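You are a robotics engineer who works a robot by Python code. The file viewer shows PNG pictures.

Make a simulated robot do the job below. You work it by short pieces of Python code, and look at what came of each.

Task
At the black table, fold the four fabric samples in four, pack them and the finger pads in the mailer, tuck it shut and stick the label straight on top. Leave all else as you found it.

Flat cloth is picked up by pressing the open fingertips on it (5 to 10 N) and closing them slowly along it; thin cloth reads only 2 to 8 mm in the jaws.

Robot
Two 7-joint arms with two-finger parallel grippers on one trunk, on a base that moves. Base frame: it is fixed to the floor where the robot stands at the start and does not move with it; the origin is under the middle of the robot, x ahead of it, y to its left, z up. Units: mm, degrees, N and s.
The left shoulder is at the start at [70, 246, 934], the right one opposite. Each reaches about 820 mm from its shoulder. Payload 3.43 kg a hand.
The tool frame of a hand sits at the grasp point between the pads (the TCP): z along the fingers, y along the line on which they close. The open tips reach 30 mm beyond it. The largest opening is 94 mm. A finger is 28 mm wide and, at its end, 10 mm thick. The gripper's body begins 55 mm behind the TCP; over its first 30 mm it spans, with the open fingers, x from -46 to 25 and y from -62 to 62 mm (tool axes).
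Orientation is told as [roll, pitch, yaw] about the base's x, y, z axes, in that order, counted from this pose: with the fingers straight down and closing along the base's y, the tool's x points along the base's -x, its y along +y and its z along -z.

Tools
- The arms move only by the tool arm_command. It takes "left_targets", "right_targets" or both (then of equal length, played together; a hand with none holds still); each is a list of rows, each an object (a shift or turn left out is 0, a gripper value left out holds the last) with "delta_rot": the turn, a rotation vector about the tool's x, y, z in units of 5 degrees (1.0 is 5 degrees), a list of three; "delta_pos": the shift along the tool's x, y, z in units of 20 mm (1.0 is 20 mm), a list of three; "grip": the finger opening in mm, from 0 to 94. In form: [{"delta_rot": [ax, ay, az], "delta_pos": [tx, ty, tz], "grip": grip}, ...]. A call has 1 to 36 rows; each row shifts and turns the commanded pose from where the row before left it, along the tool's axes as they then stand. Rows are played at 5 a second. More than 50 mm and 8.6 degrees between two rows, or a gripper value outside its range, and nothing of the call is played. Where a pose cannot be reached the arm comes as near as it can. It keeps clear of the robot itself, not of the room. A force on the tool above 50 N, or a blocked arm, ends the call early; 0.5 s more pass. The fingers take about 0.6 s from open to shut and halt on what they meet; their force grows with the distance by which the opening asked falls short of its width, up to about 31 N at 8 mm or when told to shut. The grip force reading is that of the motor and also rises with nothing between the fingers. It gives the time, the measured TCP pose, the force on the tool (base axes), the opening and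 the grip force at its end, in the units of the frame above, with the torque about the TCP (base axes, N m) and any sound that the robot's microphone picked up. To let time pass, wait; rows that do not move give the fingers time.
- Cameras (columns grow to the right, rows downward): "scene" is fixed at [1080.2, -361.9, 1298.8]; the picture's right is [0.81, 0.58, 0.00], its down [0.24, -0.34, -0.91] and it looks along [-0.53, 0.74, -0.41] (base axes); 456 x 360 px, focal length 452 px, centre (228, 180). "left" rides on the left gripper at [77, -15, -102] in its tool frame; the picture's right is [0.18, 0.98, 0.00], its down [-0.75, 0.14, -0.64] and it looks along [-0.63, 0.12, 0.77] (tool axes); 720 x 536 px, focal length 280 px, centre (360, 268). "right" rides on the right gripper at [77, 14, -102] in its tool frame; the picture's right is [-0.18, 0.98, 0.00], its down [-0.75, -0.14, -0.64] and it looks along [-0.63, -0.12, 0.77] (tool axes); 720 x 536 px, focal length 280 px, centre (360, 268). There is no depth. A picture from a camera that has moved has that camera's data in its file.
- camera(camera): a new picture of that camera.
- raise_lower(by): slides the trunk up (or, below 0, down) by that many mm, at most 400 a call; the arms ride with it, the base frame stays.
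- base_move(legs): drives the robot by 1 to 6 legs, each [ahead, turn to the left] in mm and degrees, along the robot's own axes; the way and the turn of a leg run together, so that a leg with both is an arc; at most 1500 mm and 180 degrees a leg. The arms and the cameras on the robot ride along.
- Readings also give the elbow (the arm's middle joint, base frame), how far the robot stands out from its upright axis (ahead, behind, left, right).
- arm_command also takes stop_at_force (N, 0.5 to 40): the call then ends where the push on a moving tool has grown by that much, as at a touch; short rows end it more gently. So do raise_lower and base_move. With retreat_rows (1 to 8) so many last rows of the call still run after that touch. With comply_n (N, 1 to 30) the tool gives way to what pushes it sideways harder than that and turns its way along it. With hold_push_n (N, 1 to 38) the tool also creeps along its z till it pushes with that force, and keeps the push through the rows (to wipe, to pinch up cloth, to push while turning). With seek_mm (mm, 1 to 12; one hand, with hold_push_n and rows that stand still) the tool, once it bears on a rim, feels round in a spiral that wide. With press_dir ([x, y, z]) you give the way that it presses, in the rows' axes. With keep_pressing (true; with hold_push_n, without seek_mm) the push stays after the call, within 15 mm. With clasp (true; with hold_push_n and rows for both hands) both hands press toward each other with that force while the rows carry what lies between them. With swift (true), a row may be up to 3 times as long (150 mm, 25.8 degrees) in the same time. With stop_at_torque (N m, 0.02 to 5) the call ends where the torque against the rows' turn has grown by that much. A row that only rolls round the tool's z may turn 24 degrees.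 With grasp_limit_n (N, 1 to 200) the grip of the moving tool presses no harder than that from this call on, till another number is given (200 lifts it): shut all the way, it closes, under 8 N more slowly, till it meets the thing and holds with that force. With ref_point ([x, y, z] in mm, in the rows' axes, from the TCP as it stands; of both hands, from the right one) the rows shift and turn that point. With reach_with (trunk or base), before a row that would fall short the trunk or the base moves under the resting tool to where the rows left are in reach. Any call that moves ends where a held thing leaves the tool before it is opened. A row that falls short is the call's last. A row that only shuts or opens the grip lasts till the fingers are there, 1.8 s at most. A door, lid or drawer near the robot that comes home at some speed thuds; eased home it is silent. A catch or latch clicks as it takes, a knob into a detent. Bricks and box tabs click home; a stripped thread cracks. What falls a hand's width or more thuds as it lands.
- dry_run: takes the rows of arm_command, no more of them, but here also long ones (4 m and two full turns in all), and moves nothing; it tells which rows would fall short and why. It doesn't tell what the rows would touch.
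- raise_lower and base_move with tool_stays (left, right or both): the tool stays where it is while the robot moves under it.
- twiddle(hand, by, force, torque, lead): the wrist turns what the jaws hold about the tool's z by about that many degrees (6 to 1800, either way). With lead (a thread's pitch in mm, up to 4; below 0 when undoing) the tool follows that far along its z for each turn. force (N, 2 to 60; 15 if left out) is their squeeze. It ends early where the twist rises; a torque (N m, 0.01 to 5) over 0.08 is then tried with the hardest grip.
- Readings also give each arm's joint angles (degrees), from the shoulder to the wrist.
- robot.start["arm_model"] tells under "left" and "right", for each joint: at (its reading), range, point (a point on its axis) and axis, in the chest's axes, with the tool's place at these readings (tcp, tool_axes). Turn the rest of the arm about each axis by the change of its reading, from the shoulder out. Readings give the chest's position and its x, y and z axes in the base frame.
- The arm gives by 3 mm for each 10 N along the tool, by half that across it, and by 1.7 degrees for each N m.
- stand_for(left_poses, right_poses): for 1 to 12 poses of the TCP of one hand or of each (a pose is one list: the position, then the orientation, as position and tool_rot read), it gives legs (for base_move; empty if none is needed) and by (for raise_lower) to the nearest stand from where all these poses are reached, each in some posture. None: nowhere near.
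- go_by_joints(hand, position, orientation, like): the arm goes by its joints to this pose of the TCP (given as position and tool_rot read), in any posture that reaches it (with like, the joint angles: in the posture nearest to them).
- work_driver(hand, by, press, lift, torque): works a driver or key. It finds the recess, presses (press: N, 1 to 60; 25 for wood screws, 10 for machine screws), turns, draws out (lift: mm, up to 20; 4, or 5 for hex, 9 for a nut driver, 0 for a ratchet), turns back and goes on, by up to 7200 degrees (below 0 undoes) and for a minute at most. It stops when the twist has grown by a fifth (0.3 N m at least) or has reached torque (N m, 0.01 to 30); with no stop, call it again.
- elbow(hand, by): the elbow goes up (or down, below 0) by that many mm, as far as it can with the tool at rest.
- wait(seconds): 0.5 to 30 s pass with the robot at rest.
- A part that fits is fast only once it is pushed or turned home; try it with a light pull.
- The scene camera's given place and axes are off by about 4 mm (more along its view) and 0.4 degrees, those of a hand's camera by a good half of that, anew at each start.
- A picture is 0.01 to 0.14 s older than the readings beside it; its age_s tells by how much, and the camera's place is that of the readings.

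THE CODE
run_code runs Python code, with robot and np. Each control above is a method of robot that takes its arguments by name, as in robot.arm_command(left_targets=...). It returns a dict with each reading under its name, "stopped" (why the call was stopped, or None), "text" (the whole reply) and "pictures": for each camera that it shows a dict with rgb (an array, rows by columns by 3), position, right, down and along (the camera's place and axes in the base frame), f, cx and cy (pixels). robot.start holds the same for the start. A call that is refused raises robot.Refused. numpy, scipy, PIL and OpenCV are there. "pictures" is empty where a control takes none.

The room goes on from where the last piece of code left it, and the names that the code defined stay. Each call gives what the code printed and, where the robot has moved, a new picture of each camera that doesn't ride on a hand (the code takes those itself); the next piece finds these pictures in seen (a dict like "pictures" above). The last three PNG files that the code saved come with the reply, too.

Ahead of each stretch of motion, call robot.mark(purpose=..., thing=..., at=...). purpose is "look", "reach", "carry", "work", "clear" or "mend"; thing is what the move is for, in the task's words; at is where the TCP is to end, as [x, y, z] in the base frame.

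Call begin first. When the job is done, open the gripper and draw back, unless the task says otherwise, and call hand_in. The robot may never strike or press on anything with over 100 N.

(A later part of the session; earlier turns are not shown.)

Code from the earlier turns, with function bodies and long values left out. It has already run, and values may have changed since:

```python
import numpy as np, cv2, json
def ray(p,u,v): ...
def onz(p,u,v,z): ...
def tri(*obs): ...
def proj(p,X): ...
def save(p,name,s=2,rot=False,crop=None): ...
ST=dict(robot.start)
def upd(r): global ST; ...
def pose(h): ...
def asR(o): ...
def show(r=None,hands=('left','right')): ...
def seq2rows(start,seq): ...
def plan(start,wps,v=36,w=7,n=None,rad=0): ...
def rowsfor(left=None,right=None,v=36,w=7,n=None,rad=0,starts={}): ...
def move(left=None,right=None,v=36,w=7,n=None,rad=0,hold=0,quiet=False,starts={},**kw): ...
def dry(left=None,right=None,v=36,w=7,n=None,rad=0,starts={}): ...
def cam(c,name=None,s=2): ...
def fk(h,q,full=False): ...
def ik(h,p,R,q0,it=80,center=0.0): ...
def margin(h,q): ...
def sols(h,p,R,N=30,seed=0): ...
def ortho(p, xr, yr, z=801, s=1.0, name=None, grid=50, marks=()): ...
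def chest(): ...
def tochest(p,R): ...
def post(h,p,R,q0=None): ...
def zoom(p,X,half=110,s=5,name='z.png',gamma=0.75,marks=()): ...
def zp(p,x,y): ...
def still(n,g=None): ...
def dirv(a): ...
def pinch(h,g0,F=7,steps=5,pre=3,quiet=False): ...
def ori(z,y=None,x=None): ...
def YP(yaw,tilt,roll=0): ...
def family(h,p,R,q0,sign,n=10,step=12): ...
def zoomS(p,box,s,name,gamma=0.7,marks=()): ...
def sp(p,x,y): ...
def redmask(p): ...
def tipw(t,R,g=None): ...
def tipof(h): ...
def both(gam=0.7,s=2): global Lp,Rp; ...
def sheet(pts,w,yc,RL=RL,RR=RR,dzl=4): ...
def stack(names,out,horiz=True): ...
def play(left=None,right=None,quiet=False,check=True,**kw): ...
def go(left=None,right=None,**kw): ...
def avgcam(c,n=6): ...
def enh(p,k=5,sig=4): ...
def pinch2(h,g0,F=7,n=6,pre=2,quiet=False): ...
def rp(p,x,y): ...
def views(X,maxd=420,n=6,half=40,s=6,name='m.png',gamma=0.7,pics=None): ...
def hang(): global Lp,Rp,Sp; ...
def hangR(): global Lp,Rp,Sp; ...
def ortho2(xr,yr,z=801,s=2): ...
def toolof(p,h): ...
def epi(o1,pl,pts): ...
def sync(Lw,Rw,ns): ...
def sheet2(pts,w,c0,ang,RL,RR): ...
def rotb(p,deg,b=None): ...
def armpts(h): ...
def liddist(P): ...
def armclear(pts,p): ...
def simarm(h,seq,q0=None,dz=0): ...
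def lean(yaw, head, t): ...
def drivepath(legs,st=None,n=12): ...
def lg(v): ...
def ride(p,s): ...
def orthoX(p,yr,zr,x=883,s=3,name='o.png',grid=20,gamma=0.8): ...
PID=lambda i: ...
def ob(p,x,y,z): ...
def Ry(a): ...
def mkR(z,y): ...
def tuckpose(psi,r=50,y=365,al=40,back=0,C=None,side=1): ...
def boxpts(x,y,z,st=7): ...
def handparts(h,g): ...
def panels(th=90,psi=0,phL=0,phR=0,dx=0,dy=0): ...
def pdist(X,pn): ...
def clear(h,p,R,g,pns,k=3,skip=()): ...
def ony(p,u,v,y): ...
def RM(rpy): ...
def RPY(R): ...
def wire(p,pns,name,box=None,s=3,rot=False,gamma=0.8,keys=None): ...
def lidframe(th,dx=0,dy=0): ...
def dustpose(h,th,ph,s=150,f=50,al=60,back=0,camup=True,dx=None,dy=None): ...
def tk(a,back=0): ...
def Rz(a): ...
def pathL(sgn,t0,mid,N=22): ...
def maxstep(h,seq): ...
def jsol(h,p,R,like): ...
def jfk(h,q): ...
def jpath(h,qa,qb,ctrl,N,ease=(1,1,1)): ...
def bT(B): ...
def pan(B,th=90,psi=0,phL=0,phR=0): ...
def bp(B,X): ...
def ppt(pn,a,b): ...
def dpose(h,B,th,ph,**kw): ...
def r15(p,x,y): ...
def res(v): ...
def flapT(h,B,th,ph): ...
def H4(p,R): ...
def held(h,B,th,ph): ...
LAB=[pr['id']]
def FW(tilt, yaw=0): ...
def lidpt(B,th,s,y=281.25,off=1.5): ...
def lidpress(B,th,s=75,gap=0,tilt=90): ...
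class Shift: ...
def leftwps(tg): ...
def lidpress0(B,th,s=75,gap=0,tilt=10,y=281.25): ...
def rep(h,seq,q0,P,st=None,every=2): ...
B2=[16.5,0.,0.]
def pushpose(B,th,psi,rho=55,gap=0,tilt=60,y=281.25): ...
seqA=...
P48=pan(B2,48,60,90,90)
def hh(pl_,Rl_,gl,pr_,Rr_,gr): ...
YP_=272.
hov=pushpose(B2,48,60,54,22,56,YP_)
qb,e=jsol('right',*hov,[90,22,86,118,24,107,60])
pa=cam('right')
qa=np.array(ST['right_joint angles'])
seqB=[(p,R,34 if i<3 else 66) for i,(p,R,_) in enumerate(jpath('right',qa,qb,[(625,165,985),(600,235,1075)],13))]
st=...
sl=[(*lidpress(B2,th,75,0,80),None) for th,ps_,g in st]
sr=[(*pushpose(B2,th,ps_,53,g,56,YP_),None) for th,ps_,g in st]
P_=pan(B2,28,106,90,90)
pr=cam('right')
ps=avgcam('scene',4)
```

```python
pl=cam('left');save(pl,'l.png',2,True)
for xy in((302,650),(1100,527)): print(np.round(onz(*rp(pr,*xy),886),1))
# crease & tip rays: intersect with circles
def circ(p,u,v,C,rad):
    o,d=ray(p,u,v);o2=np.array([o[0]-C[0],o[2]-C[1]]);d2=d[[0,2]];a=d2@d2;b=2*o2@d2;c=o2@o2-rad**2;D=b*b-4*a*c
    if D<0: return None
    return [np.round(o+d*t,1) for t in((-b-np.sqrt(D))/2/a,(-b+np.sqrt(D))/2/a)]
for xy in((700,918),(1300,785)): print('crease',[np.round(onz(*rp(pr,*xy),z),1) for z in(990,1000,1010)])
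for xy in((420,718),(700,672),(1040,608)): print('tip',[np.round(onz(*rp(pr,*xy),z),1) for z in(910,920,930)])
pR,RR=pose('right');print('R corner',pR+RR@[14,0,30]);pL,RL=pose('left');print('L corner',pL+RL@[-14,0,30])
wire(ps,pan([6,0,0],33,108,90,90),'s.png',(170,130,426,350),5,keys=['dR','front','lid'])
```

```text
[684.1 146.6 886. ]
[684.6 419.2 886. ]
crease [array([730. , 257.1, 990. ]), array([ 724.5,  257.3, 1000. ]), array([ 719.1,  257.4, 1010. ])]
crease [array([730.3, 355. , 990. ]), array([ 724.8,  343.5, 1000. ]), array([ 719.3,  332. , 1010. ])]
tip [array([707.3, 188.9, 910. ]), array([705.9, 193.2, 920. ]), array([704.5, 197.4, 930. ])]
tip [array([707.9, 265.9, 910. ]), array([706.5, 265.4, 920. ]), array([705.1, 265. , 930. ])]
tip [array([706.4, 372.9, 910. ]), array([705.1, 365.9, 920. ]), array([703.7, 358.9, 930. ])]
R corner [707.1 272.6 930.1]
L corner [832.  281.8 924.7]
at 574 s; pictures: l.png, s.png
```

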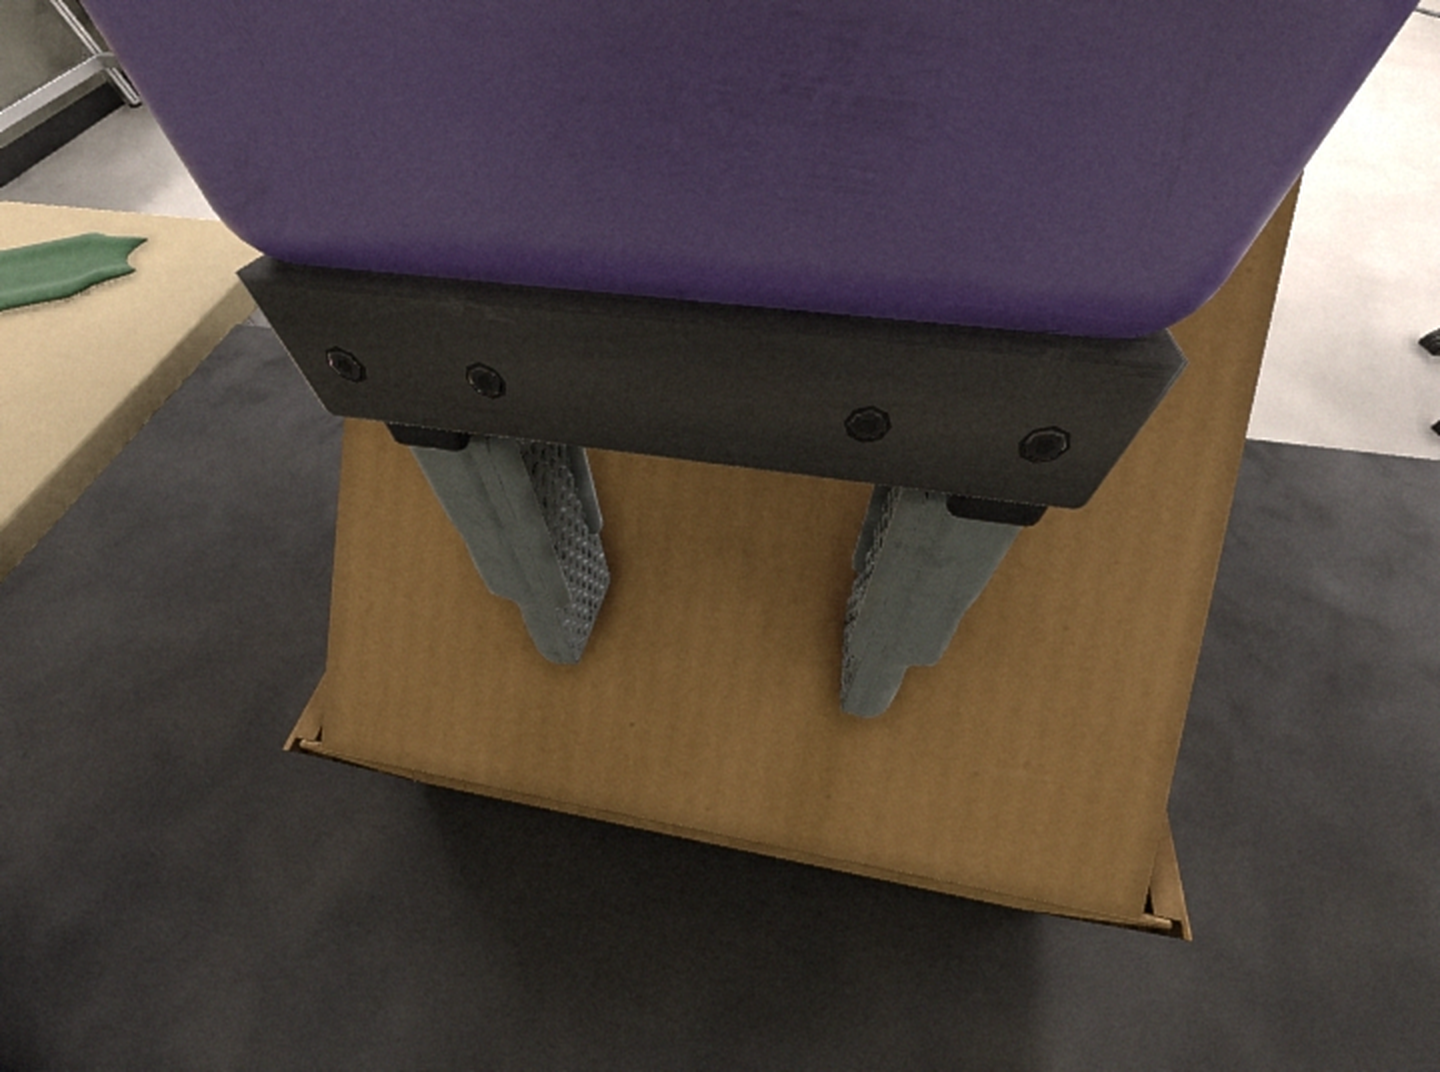

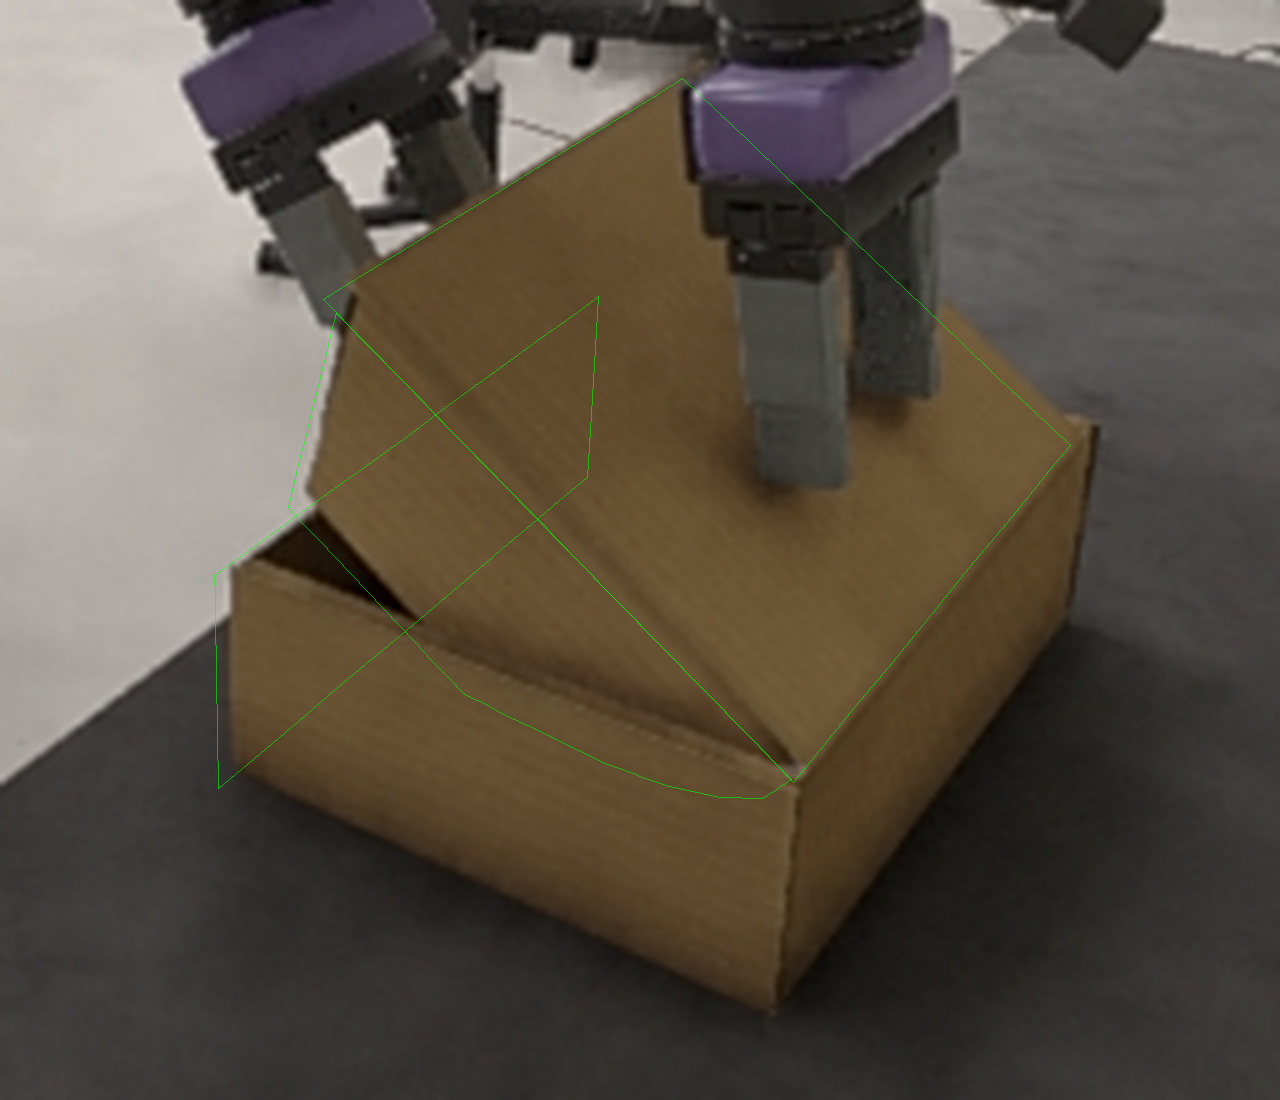

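```python
def step2(dl,dr,n,**kw):
    pL,RL=pose('left');pR,RR=pose('right')
    sl=[(pL+np.array([dl[0],0,dl[1]])*t,RL,None) for t in np.linspace(0,1,n+1)[1:]];sr=[(pR+np.array([dr[0],0,dr[1]])*t,RR,None) for t in np.linspace(0,1,n+1)[1:]]
    play(left=sl,right=sr,quiet=True,**kw);show()
def lookfront():
    global pr,ps
    pr=cam('right');save(pr,'r.png',3,True,(150,130,610,330))
    ps=avgcam('scene',4);zoomS(ps,(200,180,340,300),8,'s.png')
    pR,RR=pose('right');pL,RL=pose('left');print('R corner',pR+RR@[14,0,30],'L corner',pL+RL@[-14,0,30])
def r3(p,x,y): return (p,610-x/3,330-y/3)
robot.mark(purpose='work',thing='mailer tuck flap',at=[669,272,916])
step2((-3.5,-8.2),(-7,-19),5);lookfront()
```

```text
t 575.4 stopped: None base [234.3, 288.3, -0.6] chest [233.6, 285.0, 1255.7]
  left [835.8, 281.7, 949.3] [-0.1, 10.1, 179.9] F [1.9, 1.0, 5.8] T [-0.08, 0.03, 0.03] w 65.6 gf 0.1 J [83.4, 6.5, 78.5, 60.9, 57.2, 83.8, 33.8] el [595.0, 532.0, 1216.0]
  right [672.0, 272.0, 927.4] [0.1, 34.3, 179.9] F [-1.2, 0.9, -0.3] T [-0.12, -0.01, -0.09] w 65.6 gf 0.0 J [83.1, 20.2, 66.5, 113.9, 10.2, 92.5, 80.5] el [579.0, -39.0, 1210.0]
  >> left joints allow a turn about the tool's z of: [210.0, -170.0]
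  >> right joints allow a turn about the tool's z of: [170.0, -210.0]
R corner [700.5 271.9 910.5] L corner [827.3 281.8 917.3]
at 575 s; pictures: scene, r.png, s.png
```

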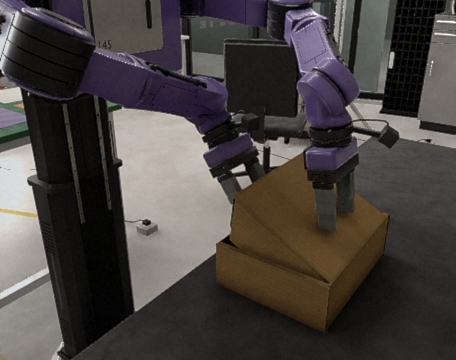

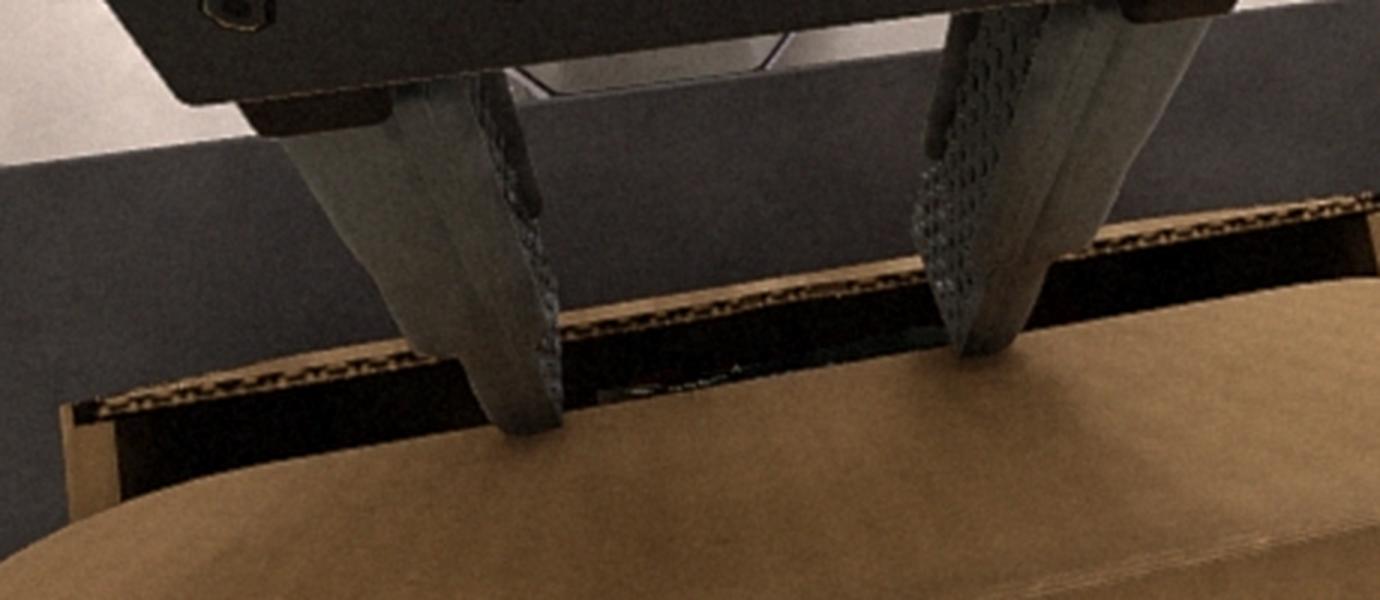

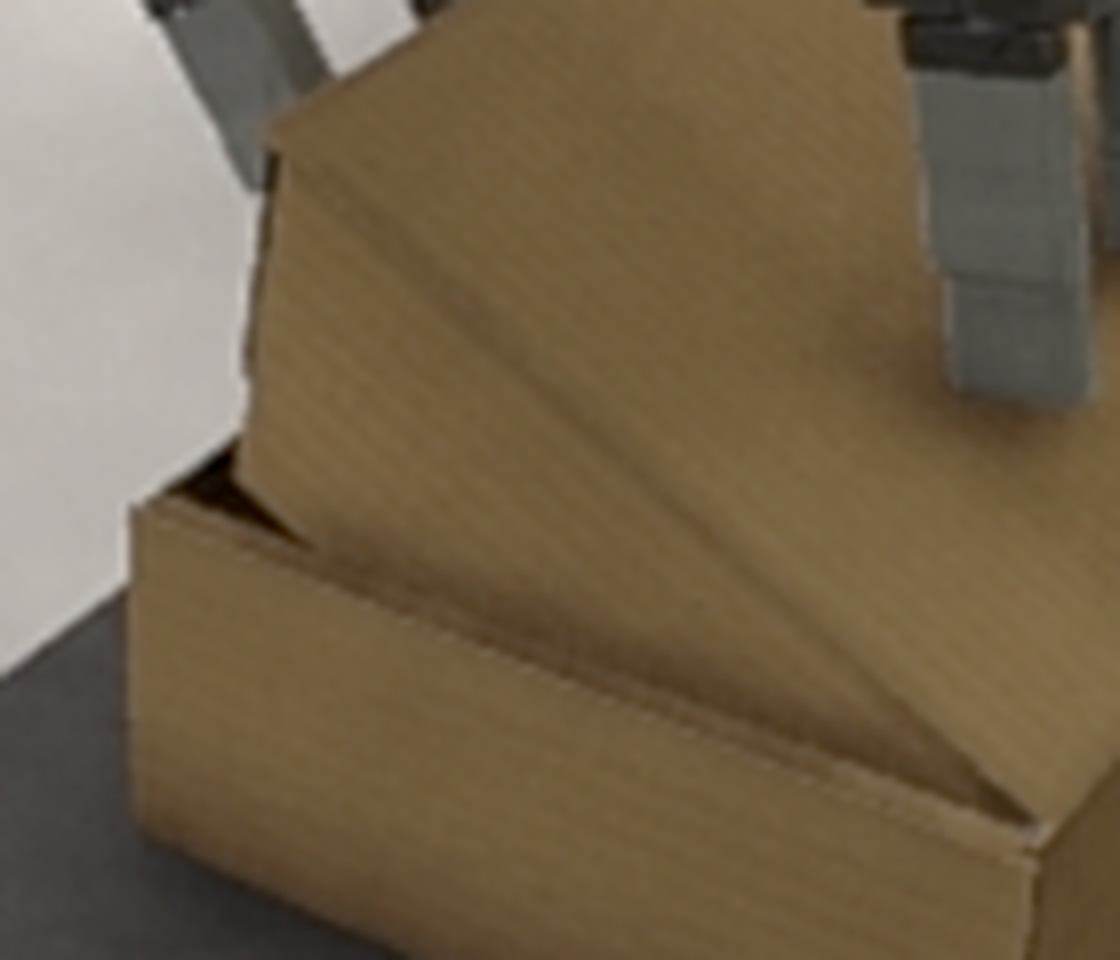

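```python
step2((-2.8,-8.8),(-3.2,-9.5),5);lookfront()
for xy in((62,405),(700,305),(700,385)): print(np.round(onz(*r3(pr,*xy),888),1))
```

```text
t 576.9 stopped: None base [234.3, 288.3, -0.6] chest [233.2, 285.1, 1255.7]
  left [832.0, 281.7, 940.7] [-0.1, 10.0, 179.9] F [0.9, 0.9, 6.1] T [0.0, 0.05, 0.02] w 65.6 gf 0.0 J [82.6, 6.6, 78.2, 61.3, 56.8, 83.0, 34.6] el [594.0, 533.1, 1212.0]
  right [668.0, 272.5, 917.7] [0.1, 34.3, 179.9] F [-2.4, 1.1, -0.5] T [-0.15, -0.01, -0.1] w 65.6 gf 0.1 J [82.0, 19.7, 65.7, 113.3, 9.1, 92.2, 81.5] el [579.0, -36.0, 1204.0]
  >> left joints allow a turn about the tool's z of: [210.0, -170.0]
  >> right joints allow a turn about the tool's z of: [170.0, -200.0]
R corner [696.5 272.4 900.8] L corner [823.4 281.8 908.7]
[679.8 154.9 888. ]
[680.3 264.1 888. ]
[694.7 262.  888. ]
at 577 s; pictures: scene, r.png, s.png
```

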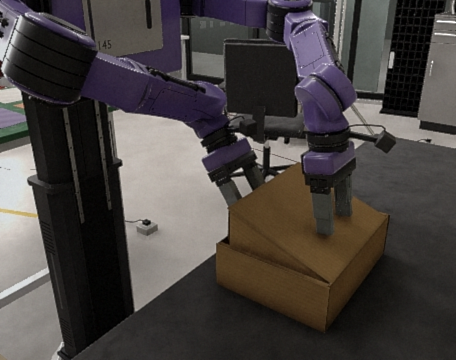

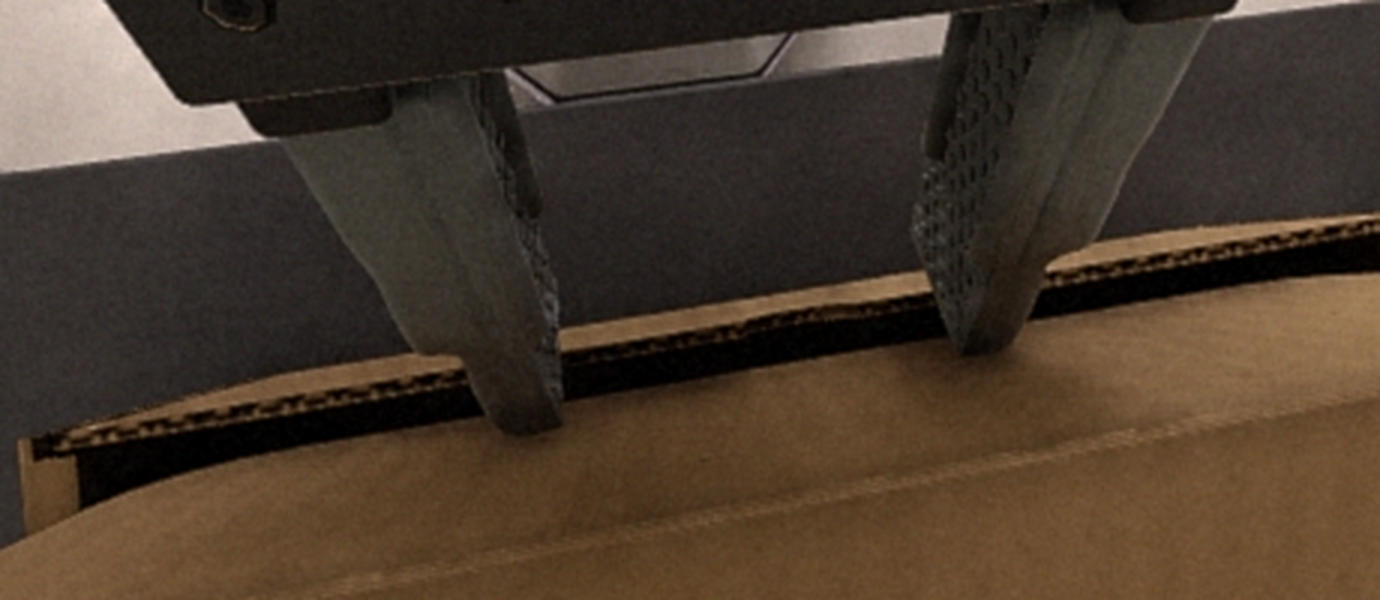

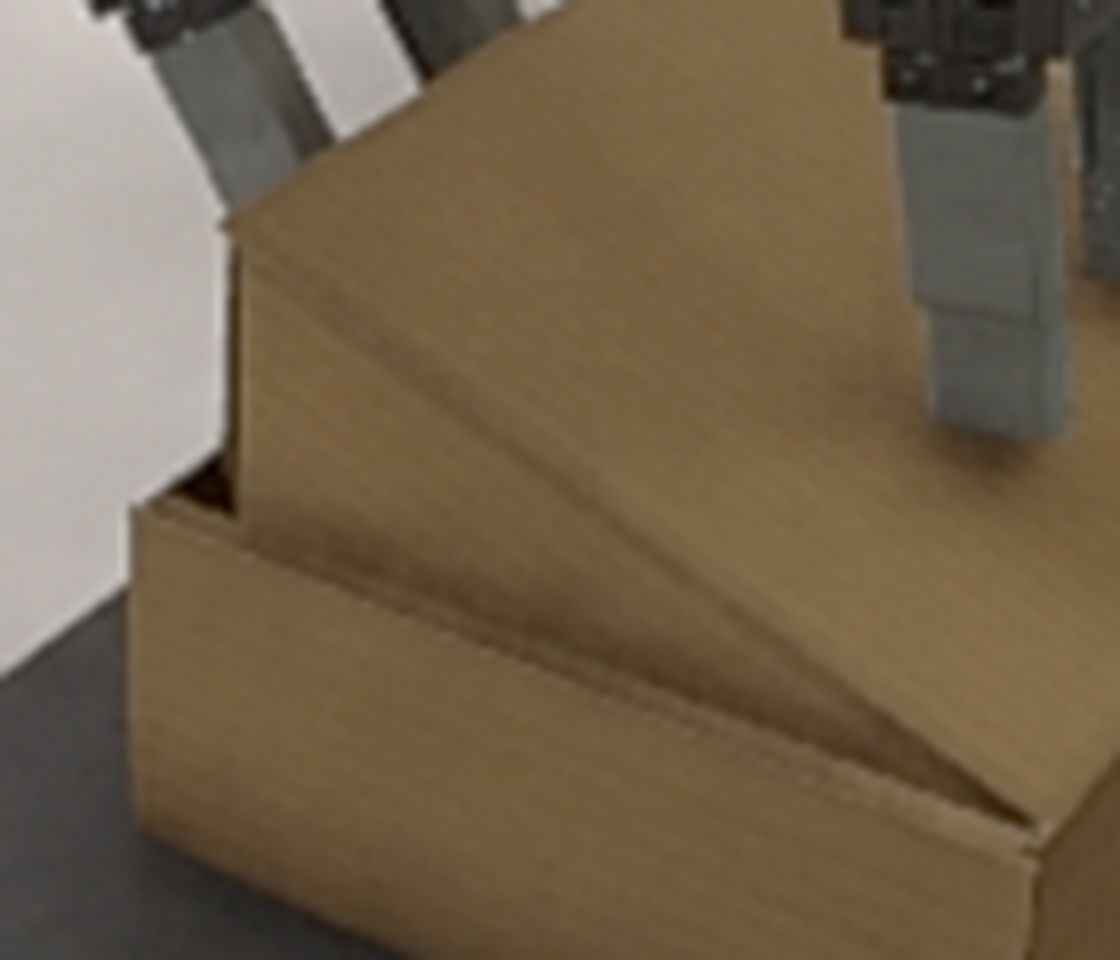

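```python
pL,RL=pose('left');pR,RR=pose('right')
Hh=np.array([889.5,0,887.]);cL=pL+RL@[-14,0,30]
def arcL(d): return Hh+Ry(-d)@(cL-Hh)-RL@[-14,0,30]
sl=[(arcL(d),RL,None) for d in(0,0,0.5,2,4,6.5,9,11.5,13.5)]
sr=[(pR+np.array(d,float),RR,None) for d in((-5,0,2),(-11,0,6),(-16,0,14),(-18,0,26),(-16,0,38),(-8,0,46),(4,0,48),(18,0,46),(30,0,42))]
print([np.round(s[0]) for s in sl[::4]])
for a,b,th in zip(sl,sr,(19,19,18.5,17,15,12.5,10,7.5,5.5)): print(clear('right',b[0],b[1],66,pan([8,0,0],th,98,90,90),1),end=' ')
robot.mark(purpose='work',thing='mailer lid',at=list(np.round(sl[-1][0])))
play(left=sl,right=sr,quiet=True);show()
pr=cam('right');save(pr,'r.png',2,True)
ps=avgcam('scene',4);zoomS(ps,(200,170,400,340),6,'s.png')
```

```text
[array([832., 282., 941.]), array([831., 282., 936.]), array([829., 282., 925.])]
[(-0.7, 'f+', 'tuck')] [(4.1, 'f-', 'tuck')] [(10.6, 'f-', 'tuck')] [(14.6, 'f-', 'tuck')] [(13.7, 'f-', 'tuck')] [(15.8, 'f-', 'lid')] [(16.8, 'f-', 'lid')] [(17.4, 'f-', 'lid')] [(21.5, 'f-', 'lid')] t 580.1 stopped: None base [234.3, 288.3, -0.6] chest [233.5, 285.2, 1255.7]
  left [828.3, 281.7, 924.2] [-0.1, 9.7, 179.8] F [-1.6, 1.4, 5.3] T [-0.03, 0.11, -0.01] w 65.6 gf 0.1 J [80.9, 6.3, 77.8, 60.6, 56.5, 81.7, 35.2] el [593.0, 531.0, 1204.0]
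  right [700.3, 271.8, 959.0] [0.1, 34.4, 180.0] F [-0.1, 1.1, -0.7] T [-0.16, -0.13, -0.1] w 65.6 gf 0.1 J [86.1, 21.5, 70.0, 112.2, 15.6, 91.4, 75.6] el [580.0, -45.0, 1227.0]
  >> left joints allow a turn about the tool's z of: [210.0, -170.0]
  >> right joints allow a turn about the tool's z of: [170.0, -230.0]
at 580 s; pictures: scene, r.png, s.png
```

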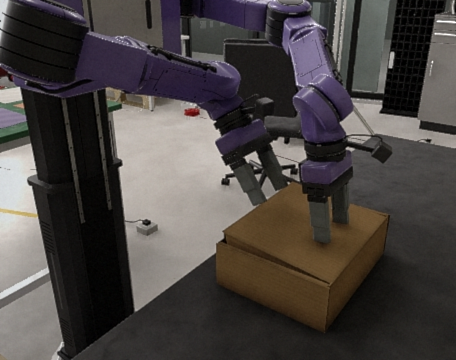

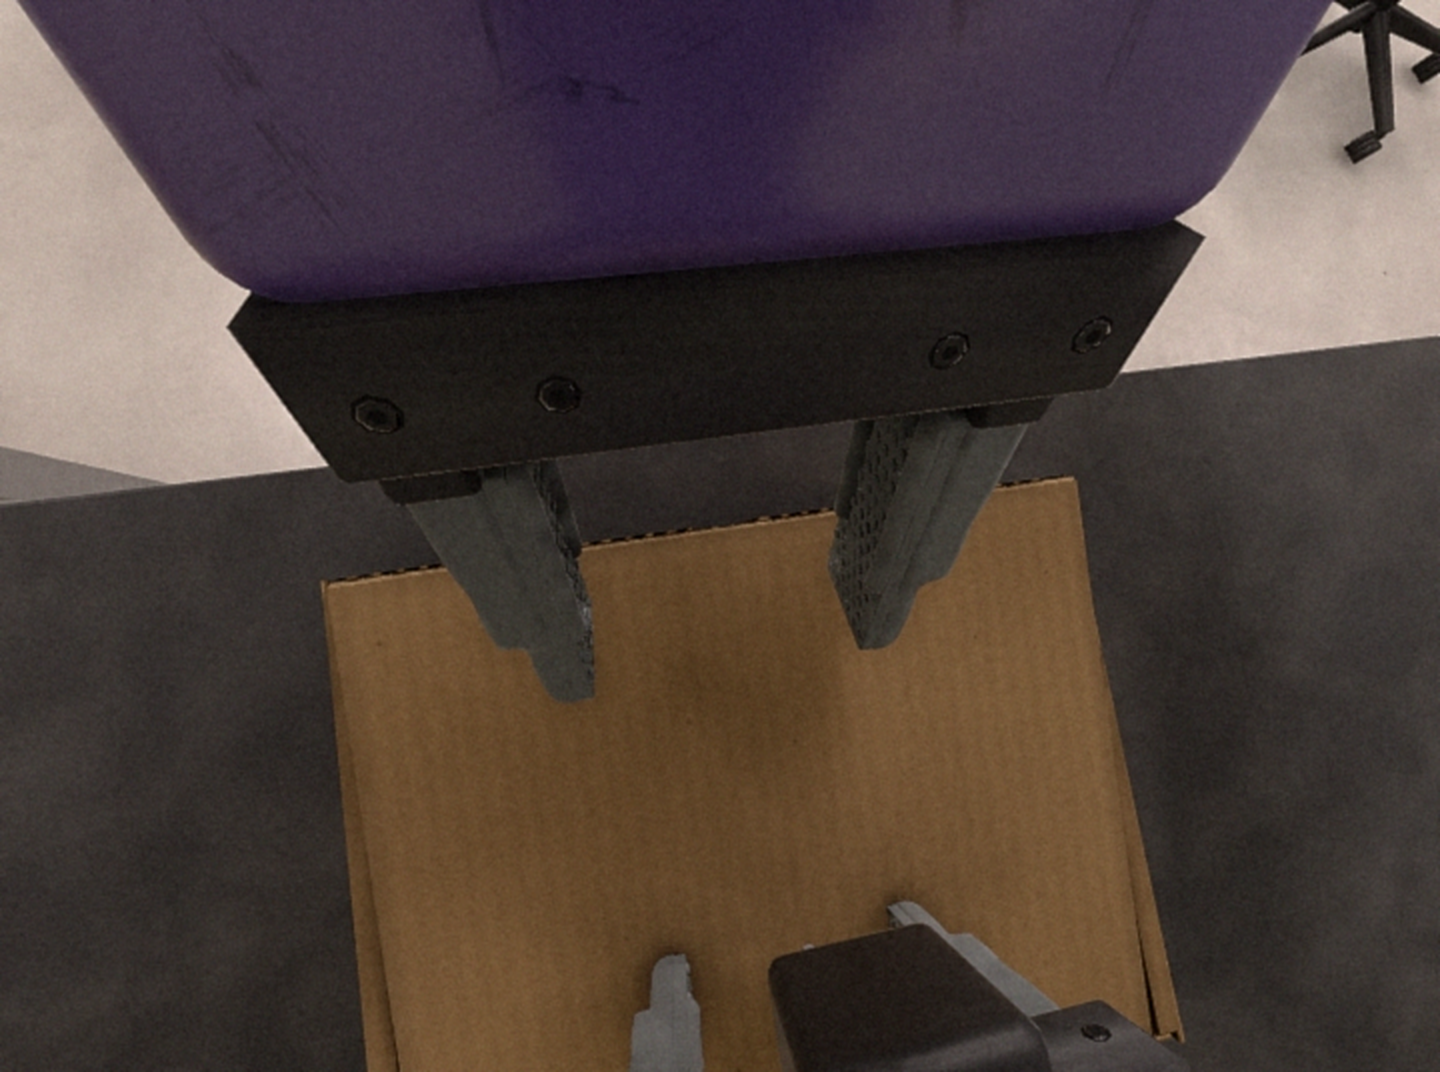

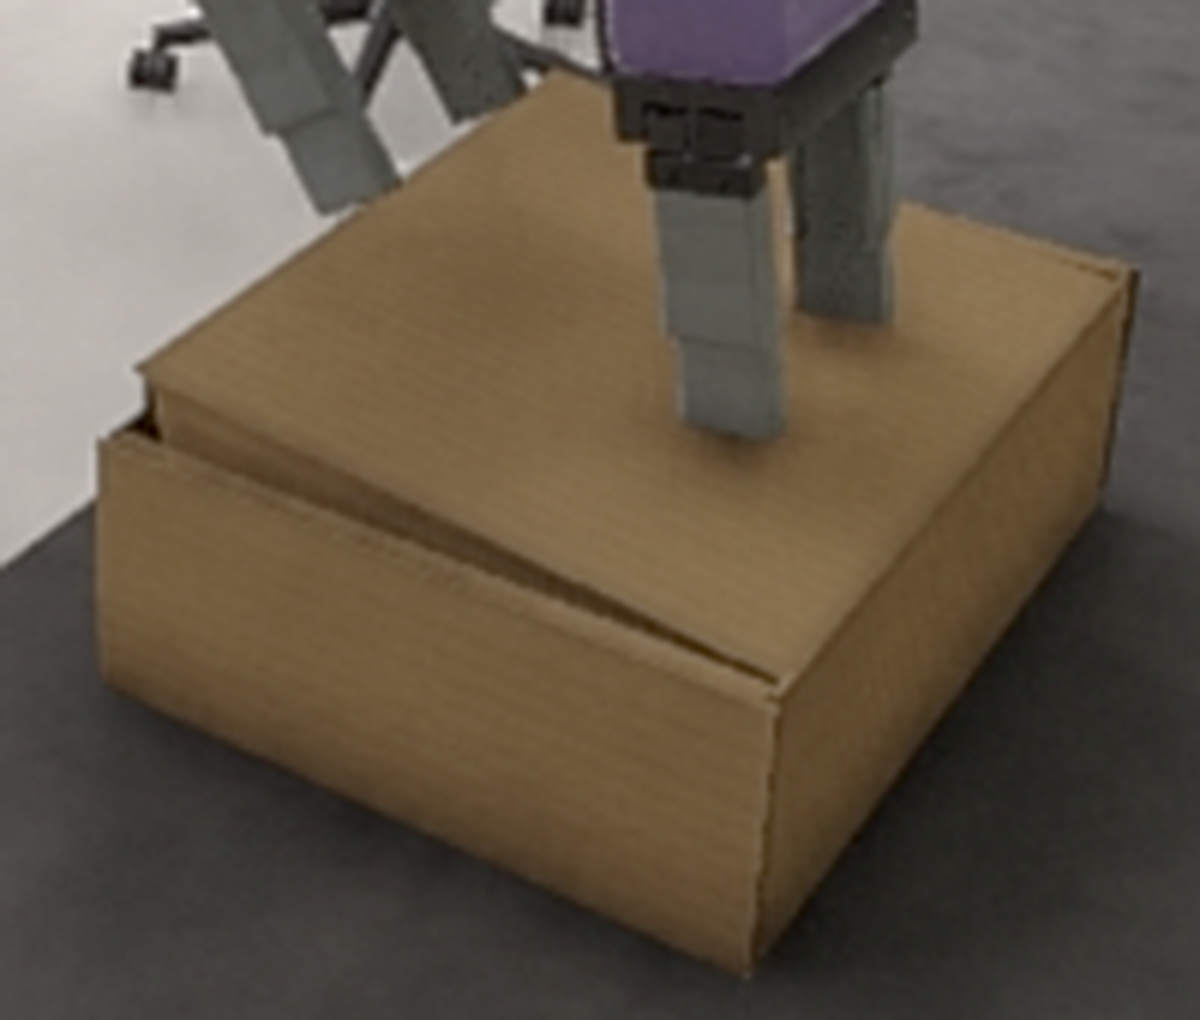

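```python
pR,RR=pose('right');print(pR+RR@[-14,0,30])
robot.mark(purpose='work',thing='mailer lid',at=[698,278,921])
r=go(right=[(pR+[-2,6,-18],RR),(pR+[-2,6,-44],RR)],v=5,stop_at_force=10,quiet=True);show()
pR,RR=pose('right');print(pR+RR@[-14,0,30])
pr=cam('right');save(pr,'r.png',2,True)
ps=avgcam('scene',4);zoomS(ps,(200,170,400,340),6,'s.png')
```

```text
[705.7 271.7 926.3]
t 582.6 stopped: None base [234.3, 288.3, -0.6] chest [234.2, 284.8, 1255.7]
  left [829.4, 281.3, 922.0] [-0.1, 9.9, 179.8] F [0.3, 0.3, 0.5] T [-0.06, 0.05, 0.02] w 65.6 gf 0.2 J [80.7, 6.2, 77.8, 60.5, 56.3, 81.3, 35.4] el [592.0, 531.0, 1202.0]
  right [698.2, 277.3, 916.1] [0.0, 34.4, 179.9] F [0.5, 1.2, 2.0] T [-0.13, 0.0, -0.06] w 65.6 gf 0.1 J [81.3, 18.9, 67.4, 107.7, 11.7, 88.6, 78.8] el [579.0, -32.0, 1202.0]
  >> right joints allow a turn about the tool's z of: [170.0, -210.0]
[703.6 277.3 883.4]
at 583 s; pictures: scene, r.png, s.png
```

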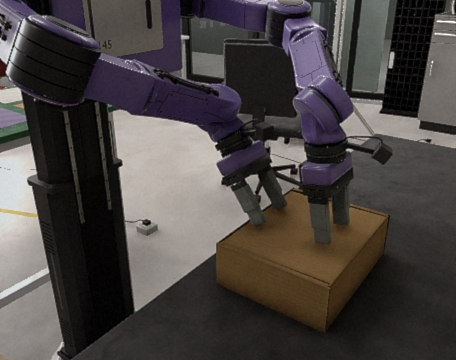

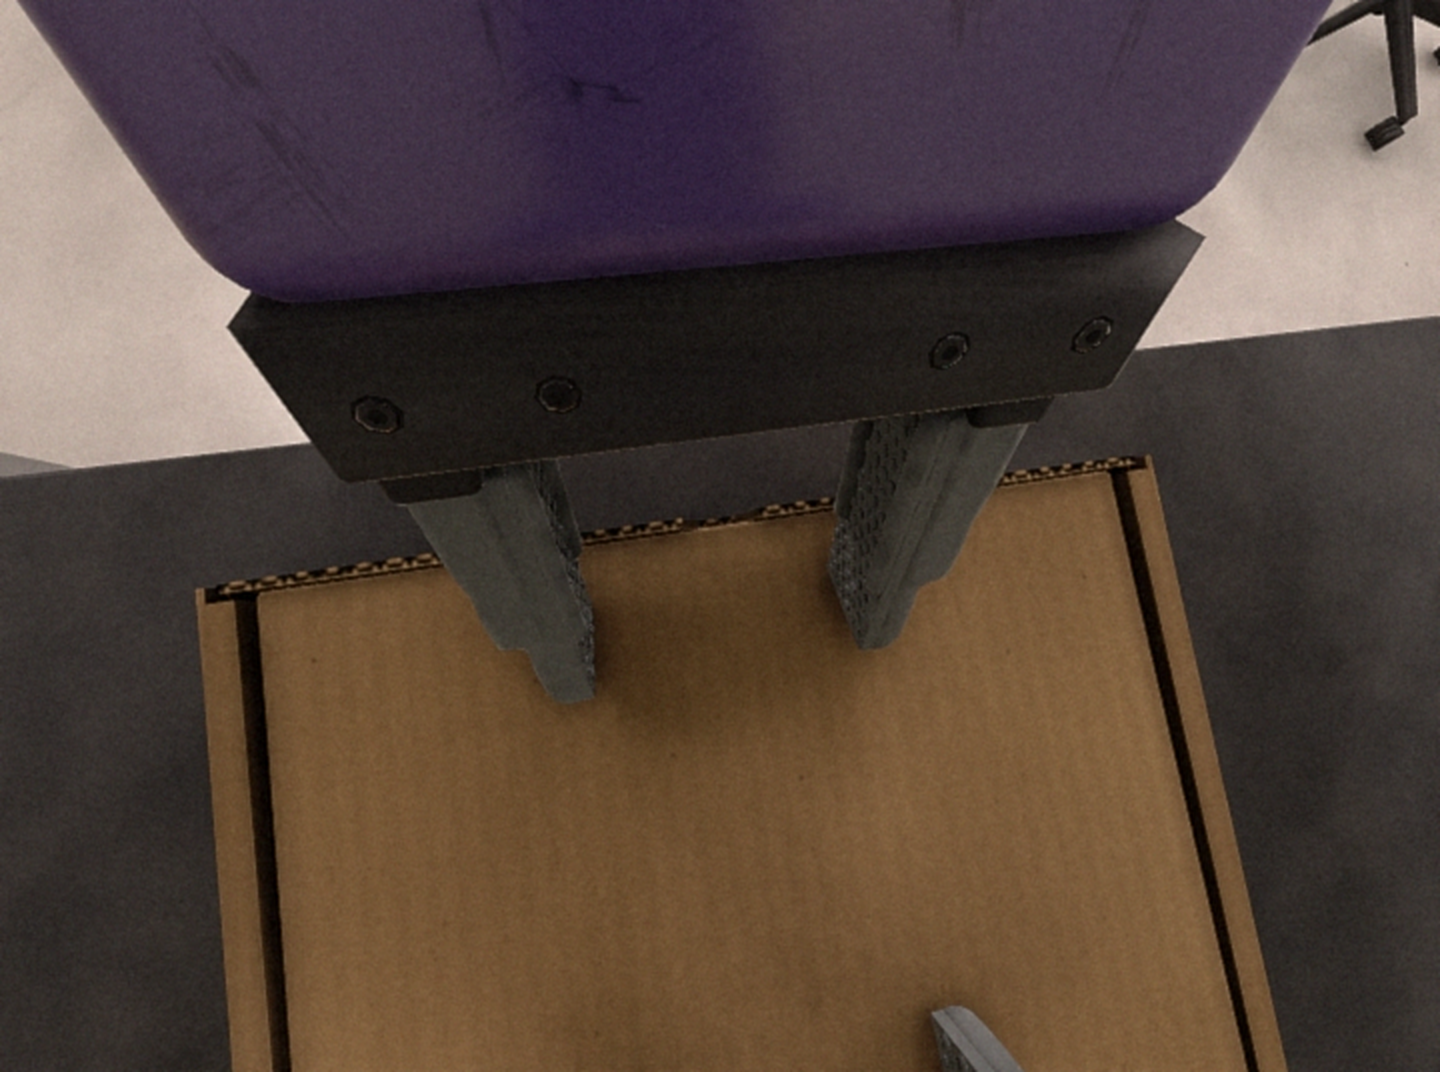

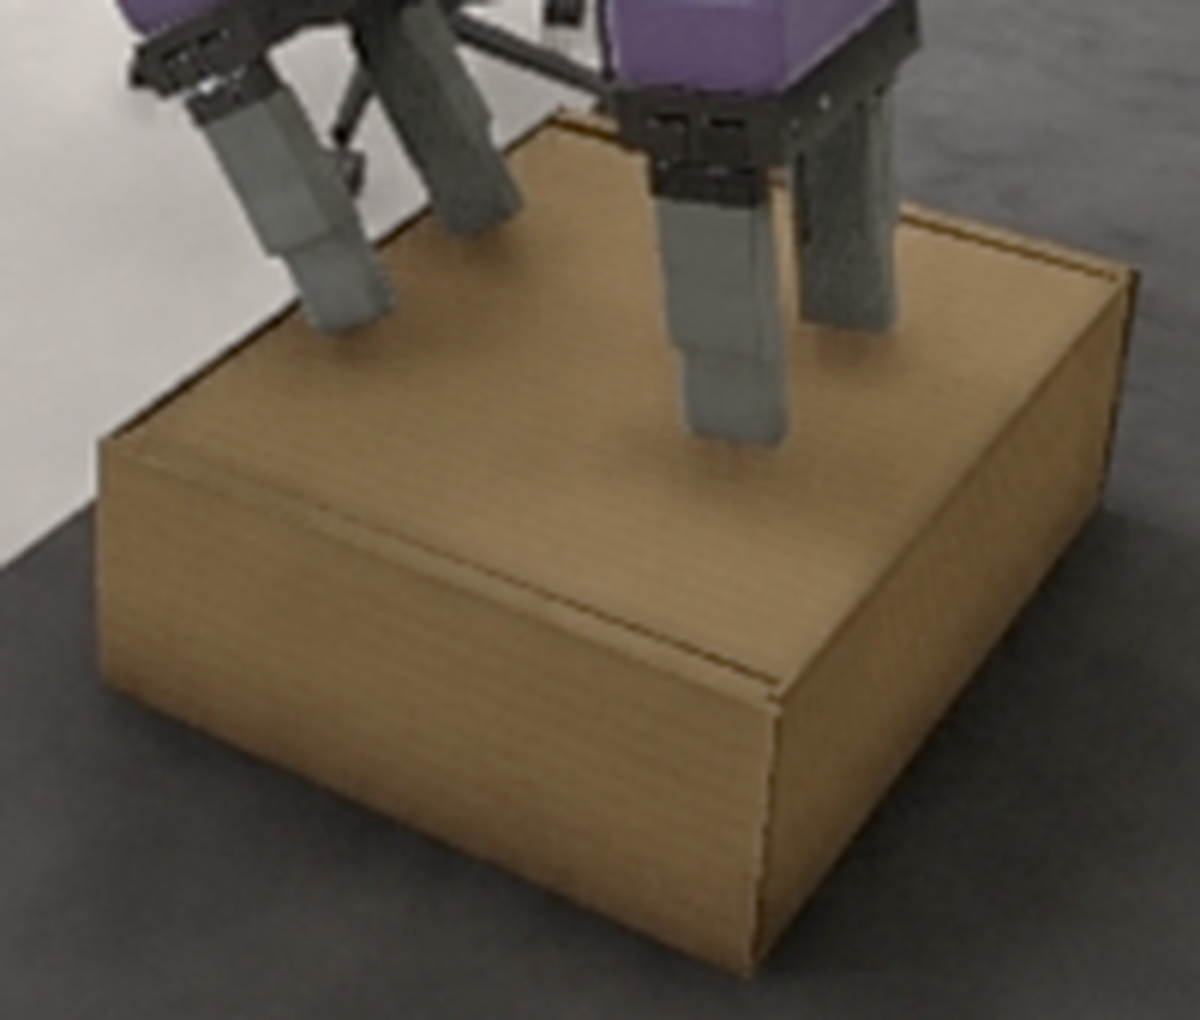

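```python
print(LAB)
X0=(1040,-20,880)
for i,h in((249,75),(LAB[1],60),(237,70),(230,90)):
    p=PID(i);print(i,np.round(p['position']),np.round(proj(p,X0)))
p=PID(249);save(p,'a.png',7,True,(400,15,560,190))
p=PID(237);save(p,'b.png',8,True,(390,20,510,125))
p=PID(LAB[1]);save(p,'c.png',8,True,(410,125,540,240))
```

```text
[249, 251, 253, 258]
249 [ 793.  156. 1130.] [507.  85.]
251 [ 676.  158. 1034.] [494. 151.]
237 [ 864.  565. 1184.] [436. 107.]
230 [ 556.  308. 1268.] [662. 172.]
at 583 s; pictures: a.png, b.png, c.png
```

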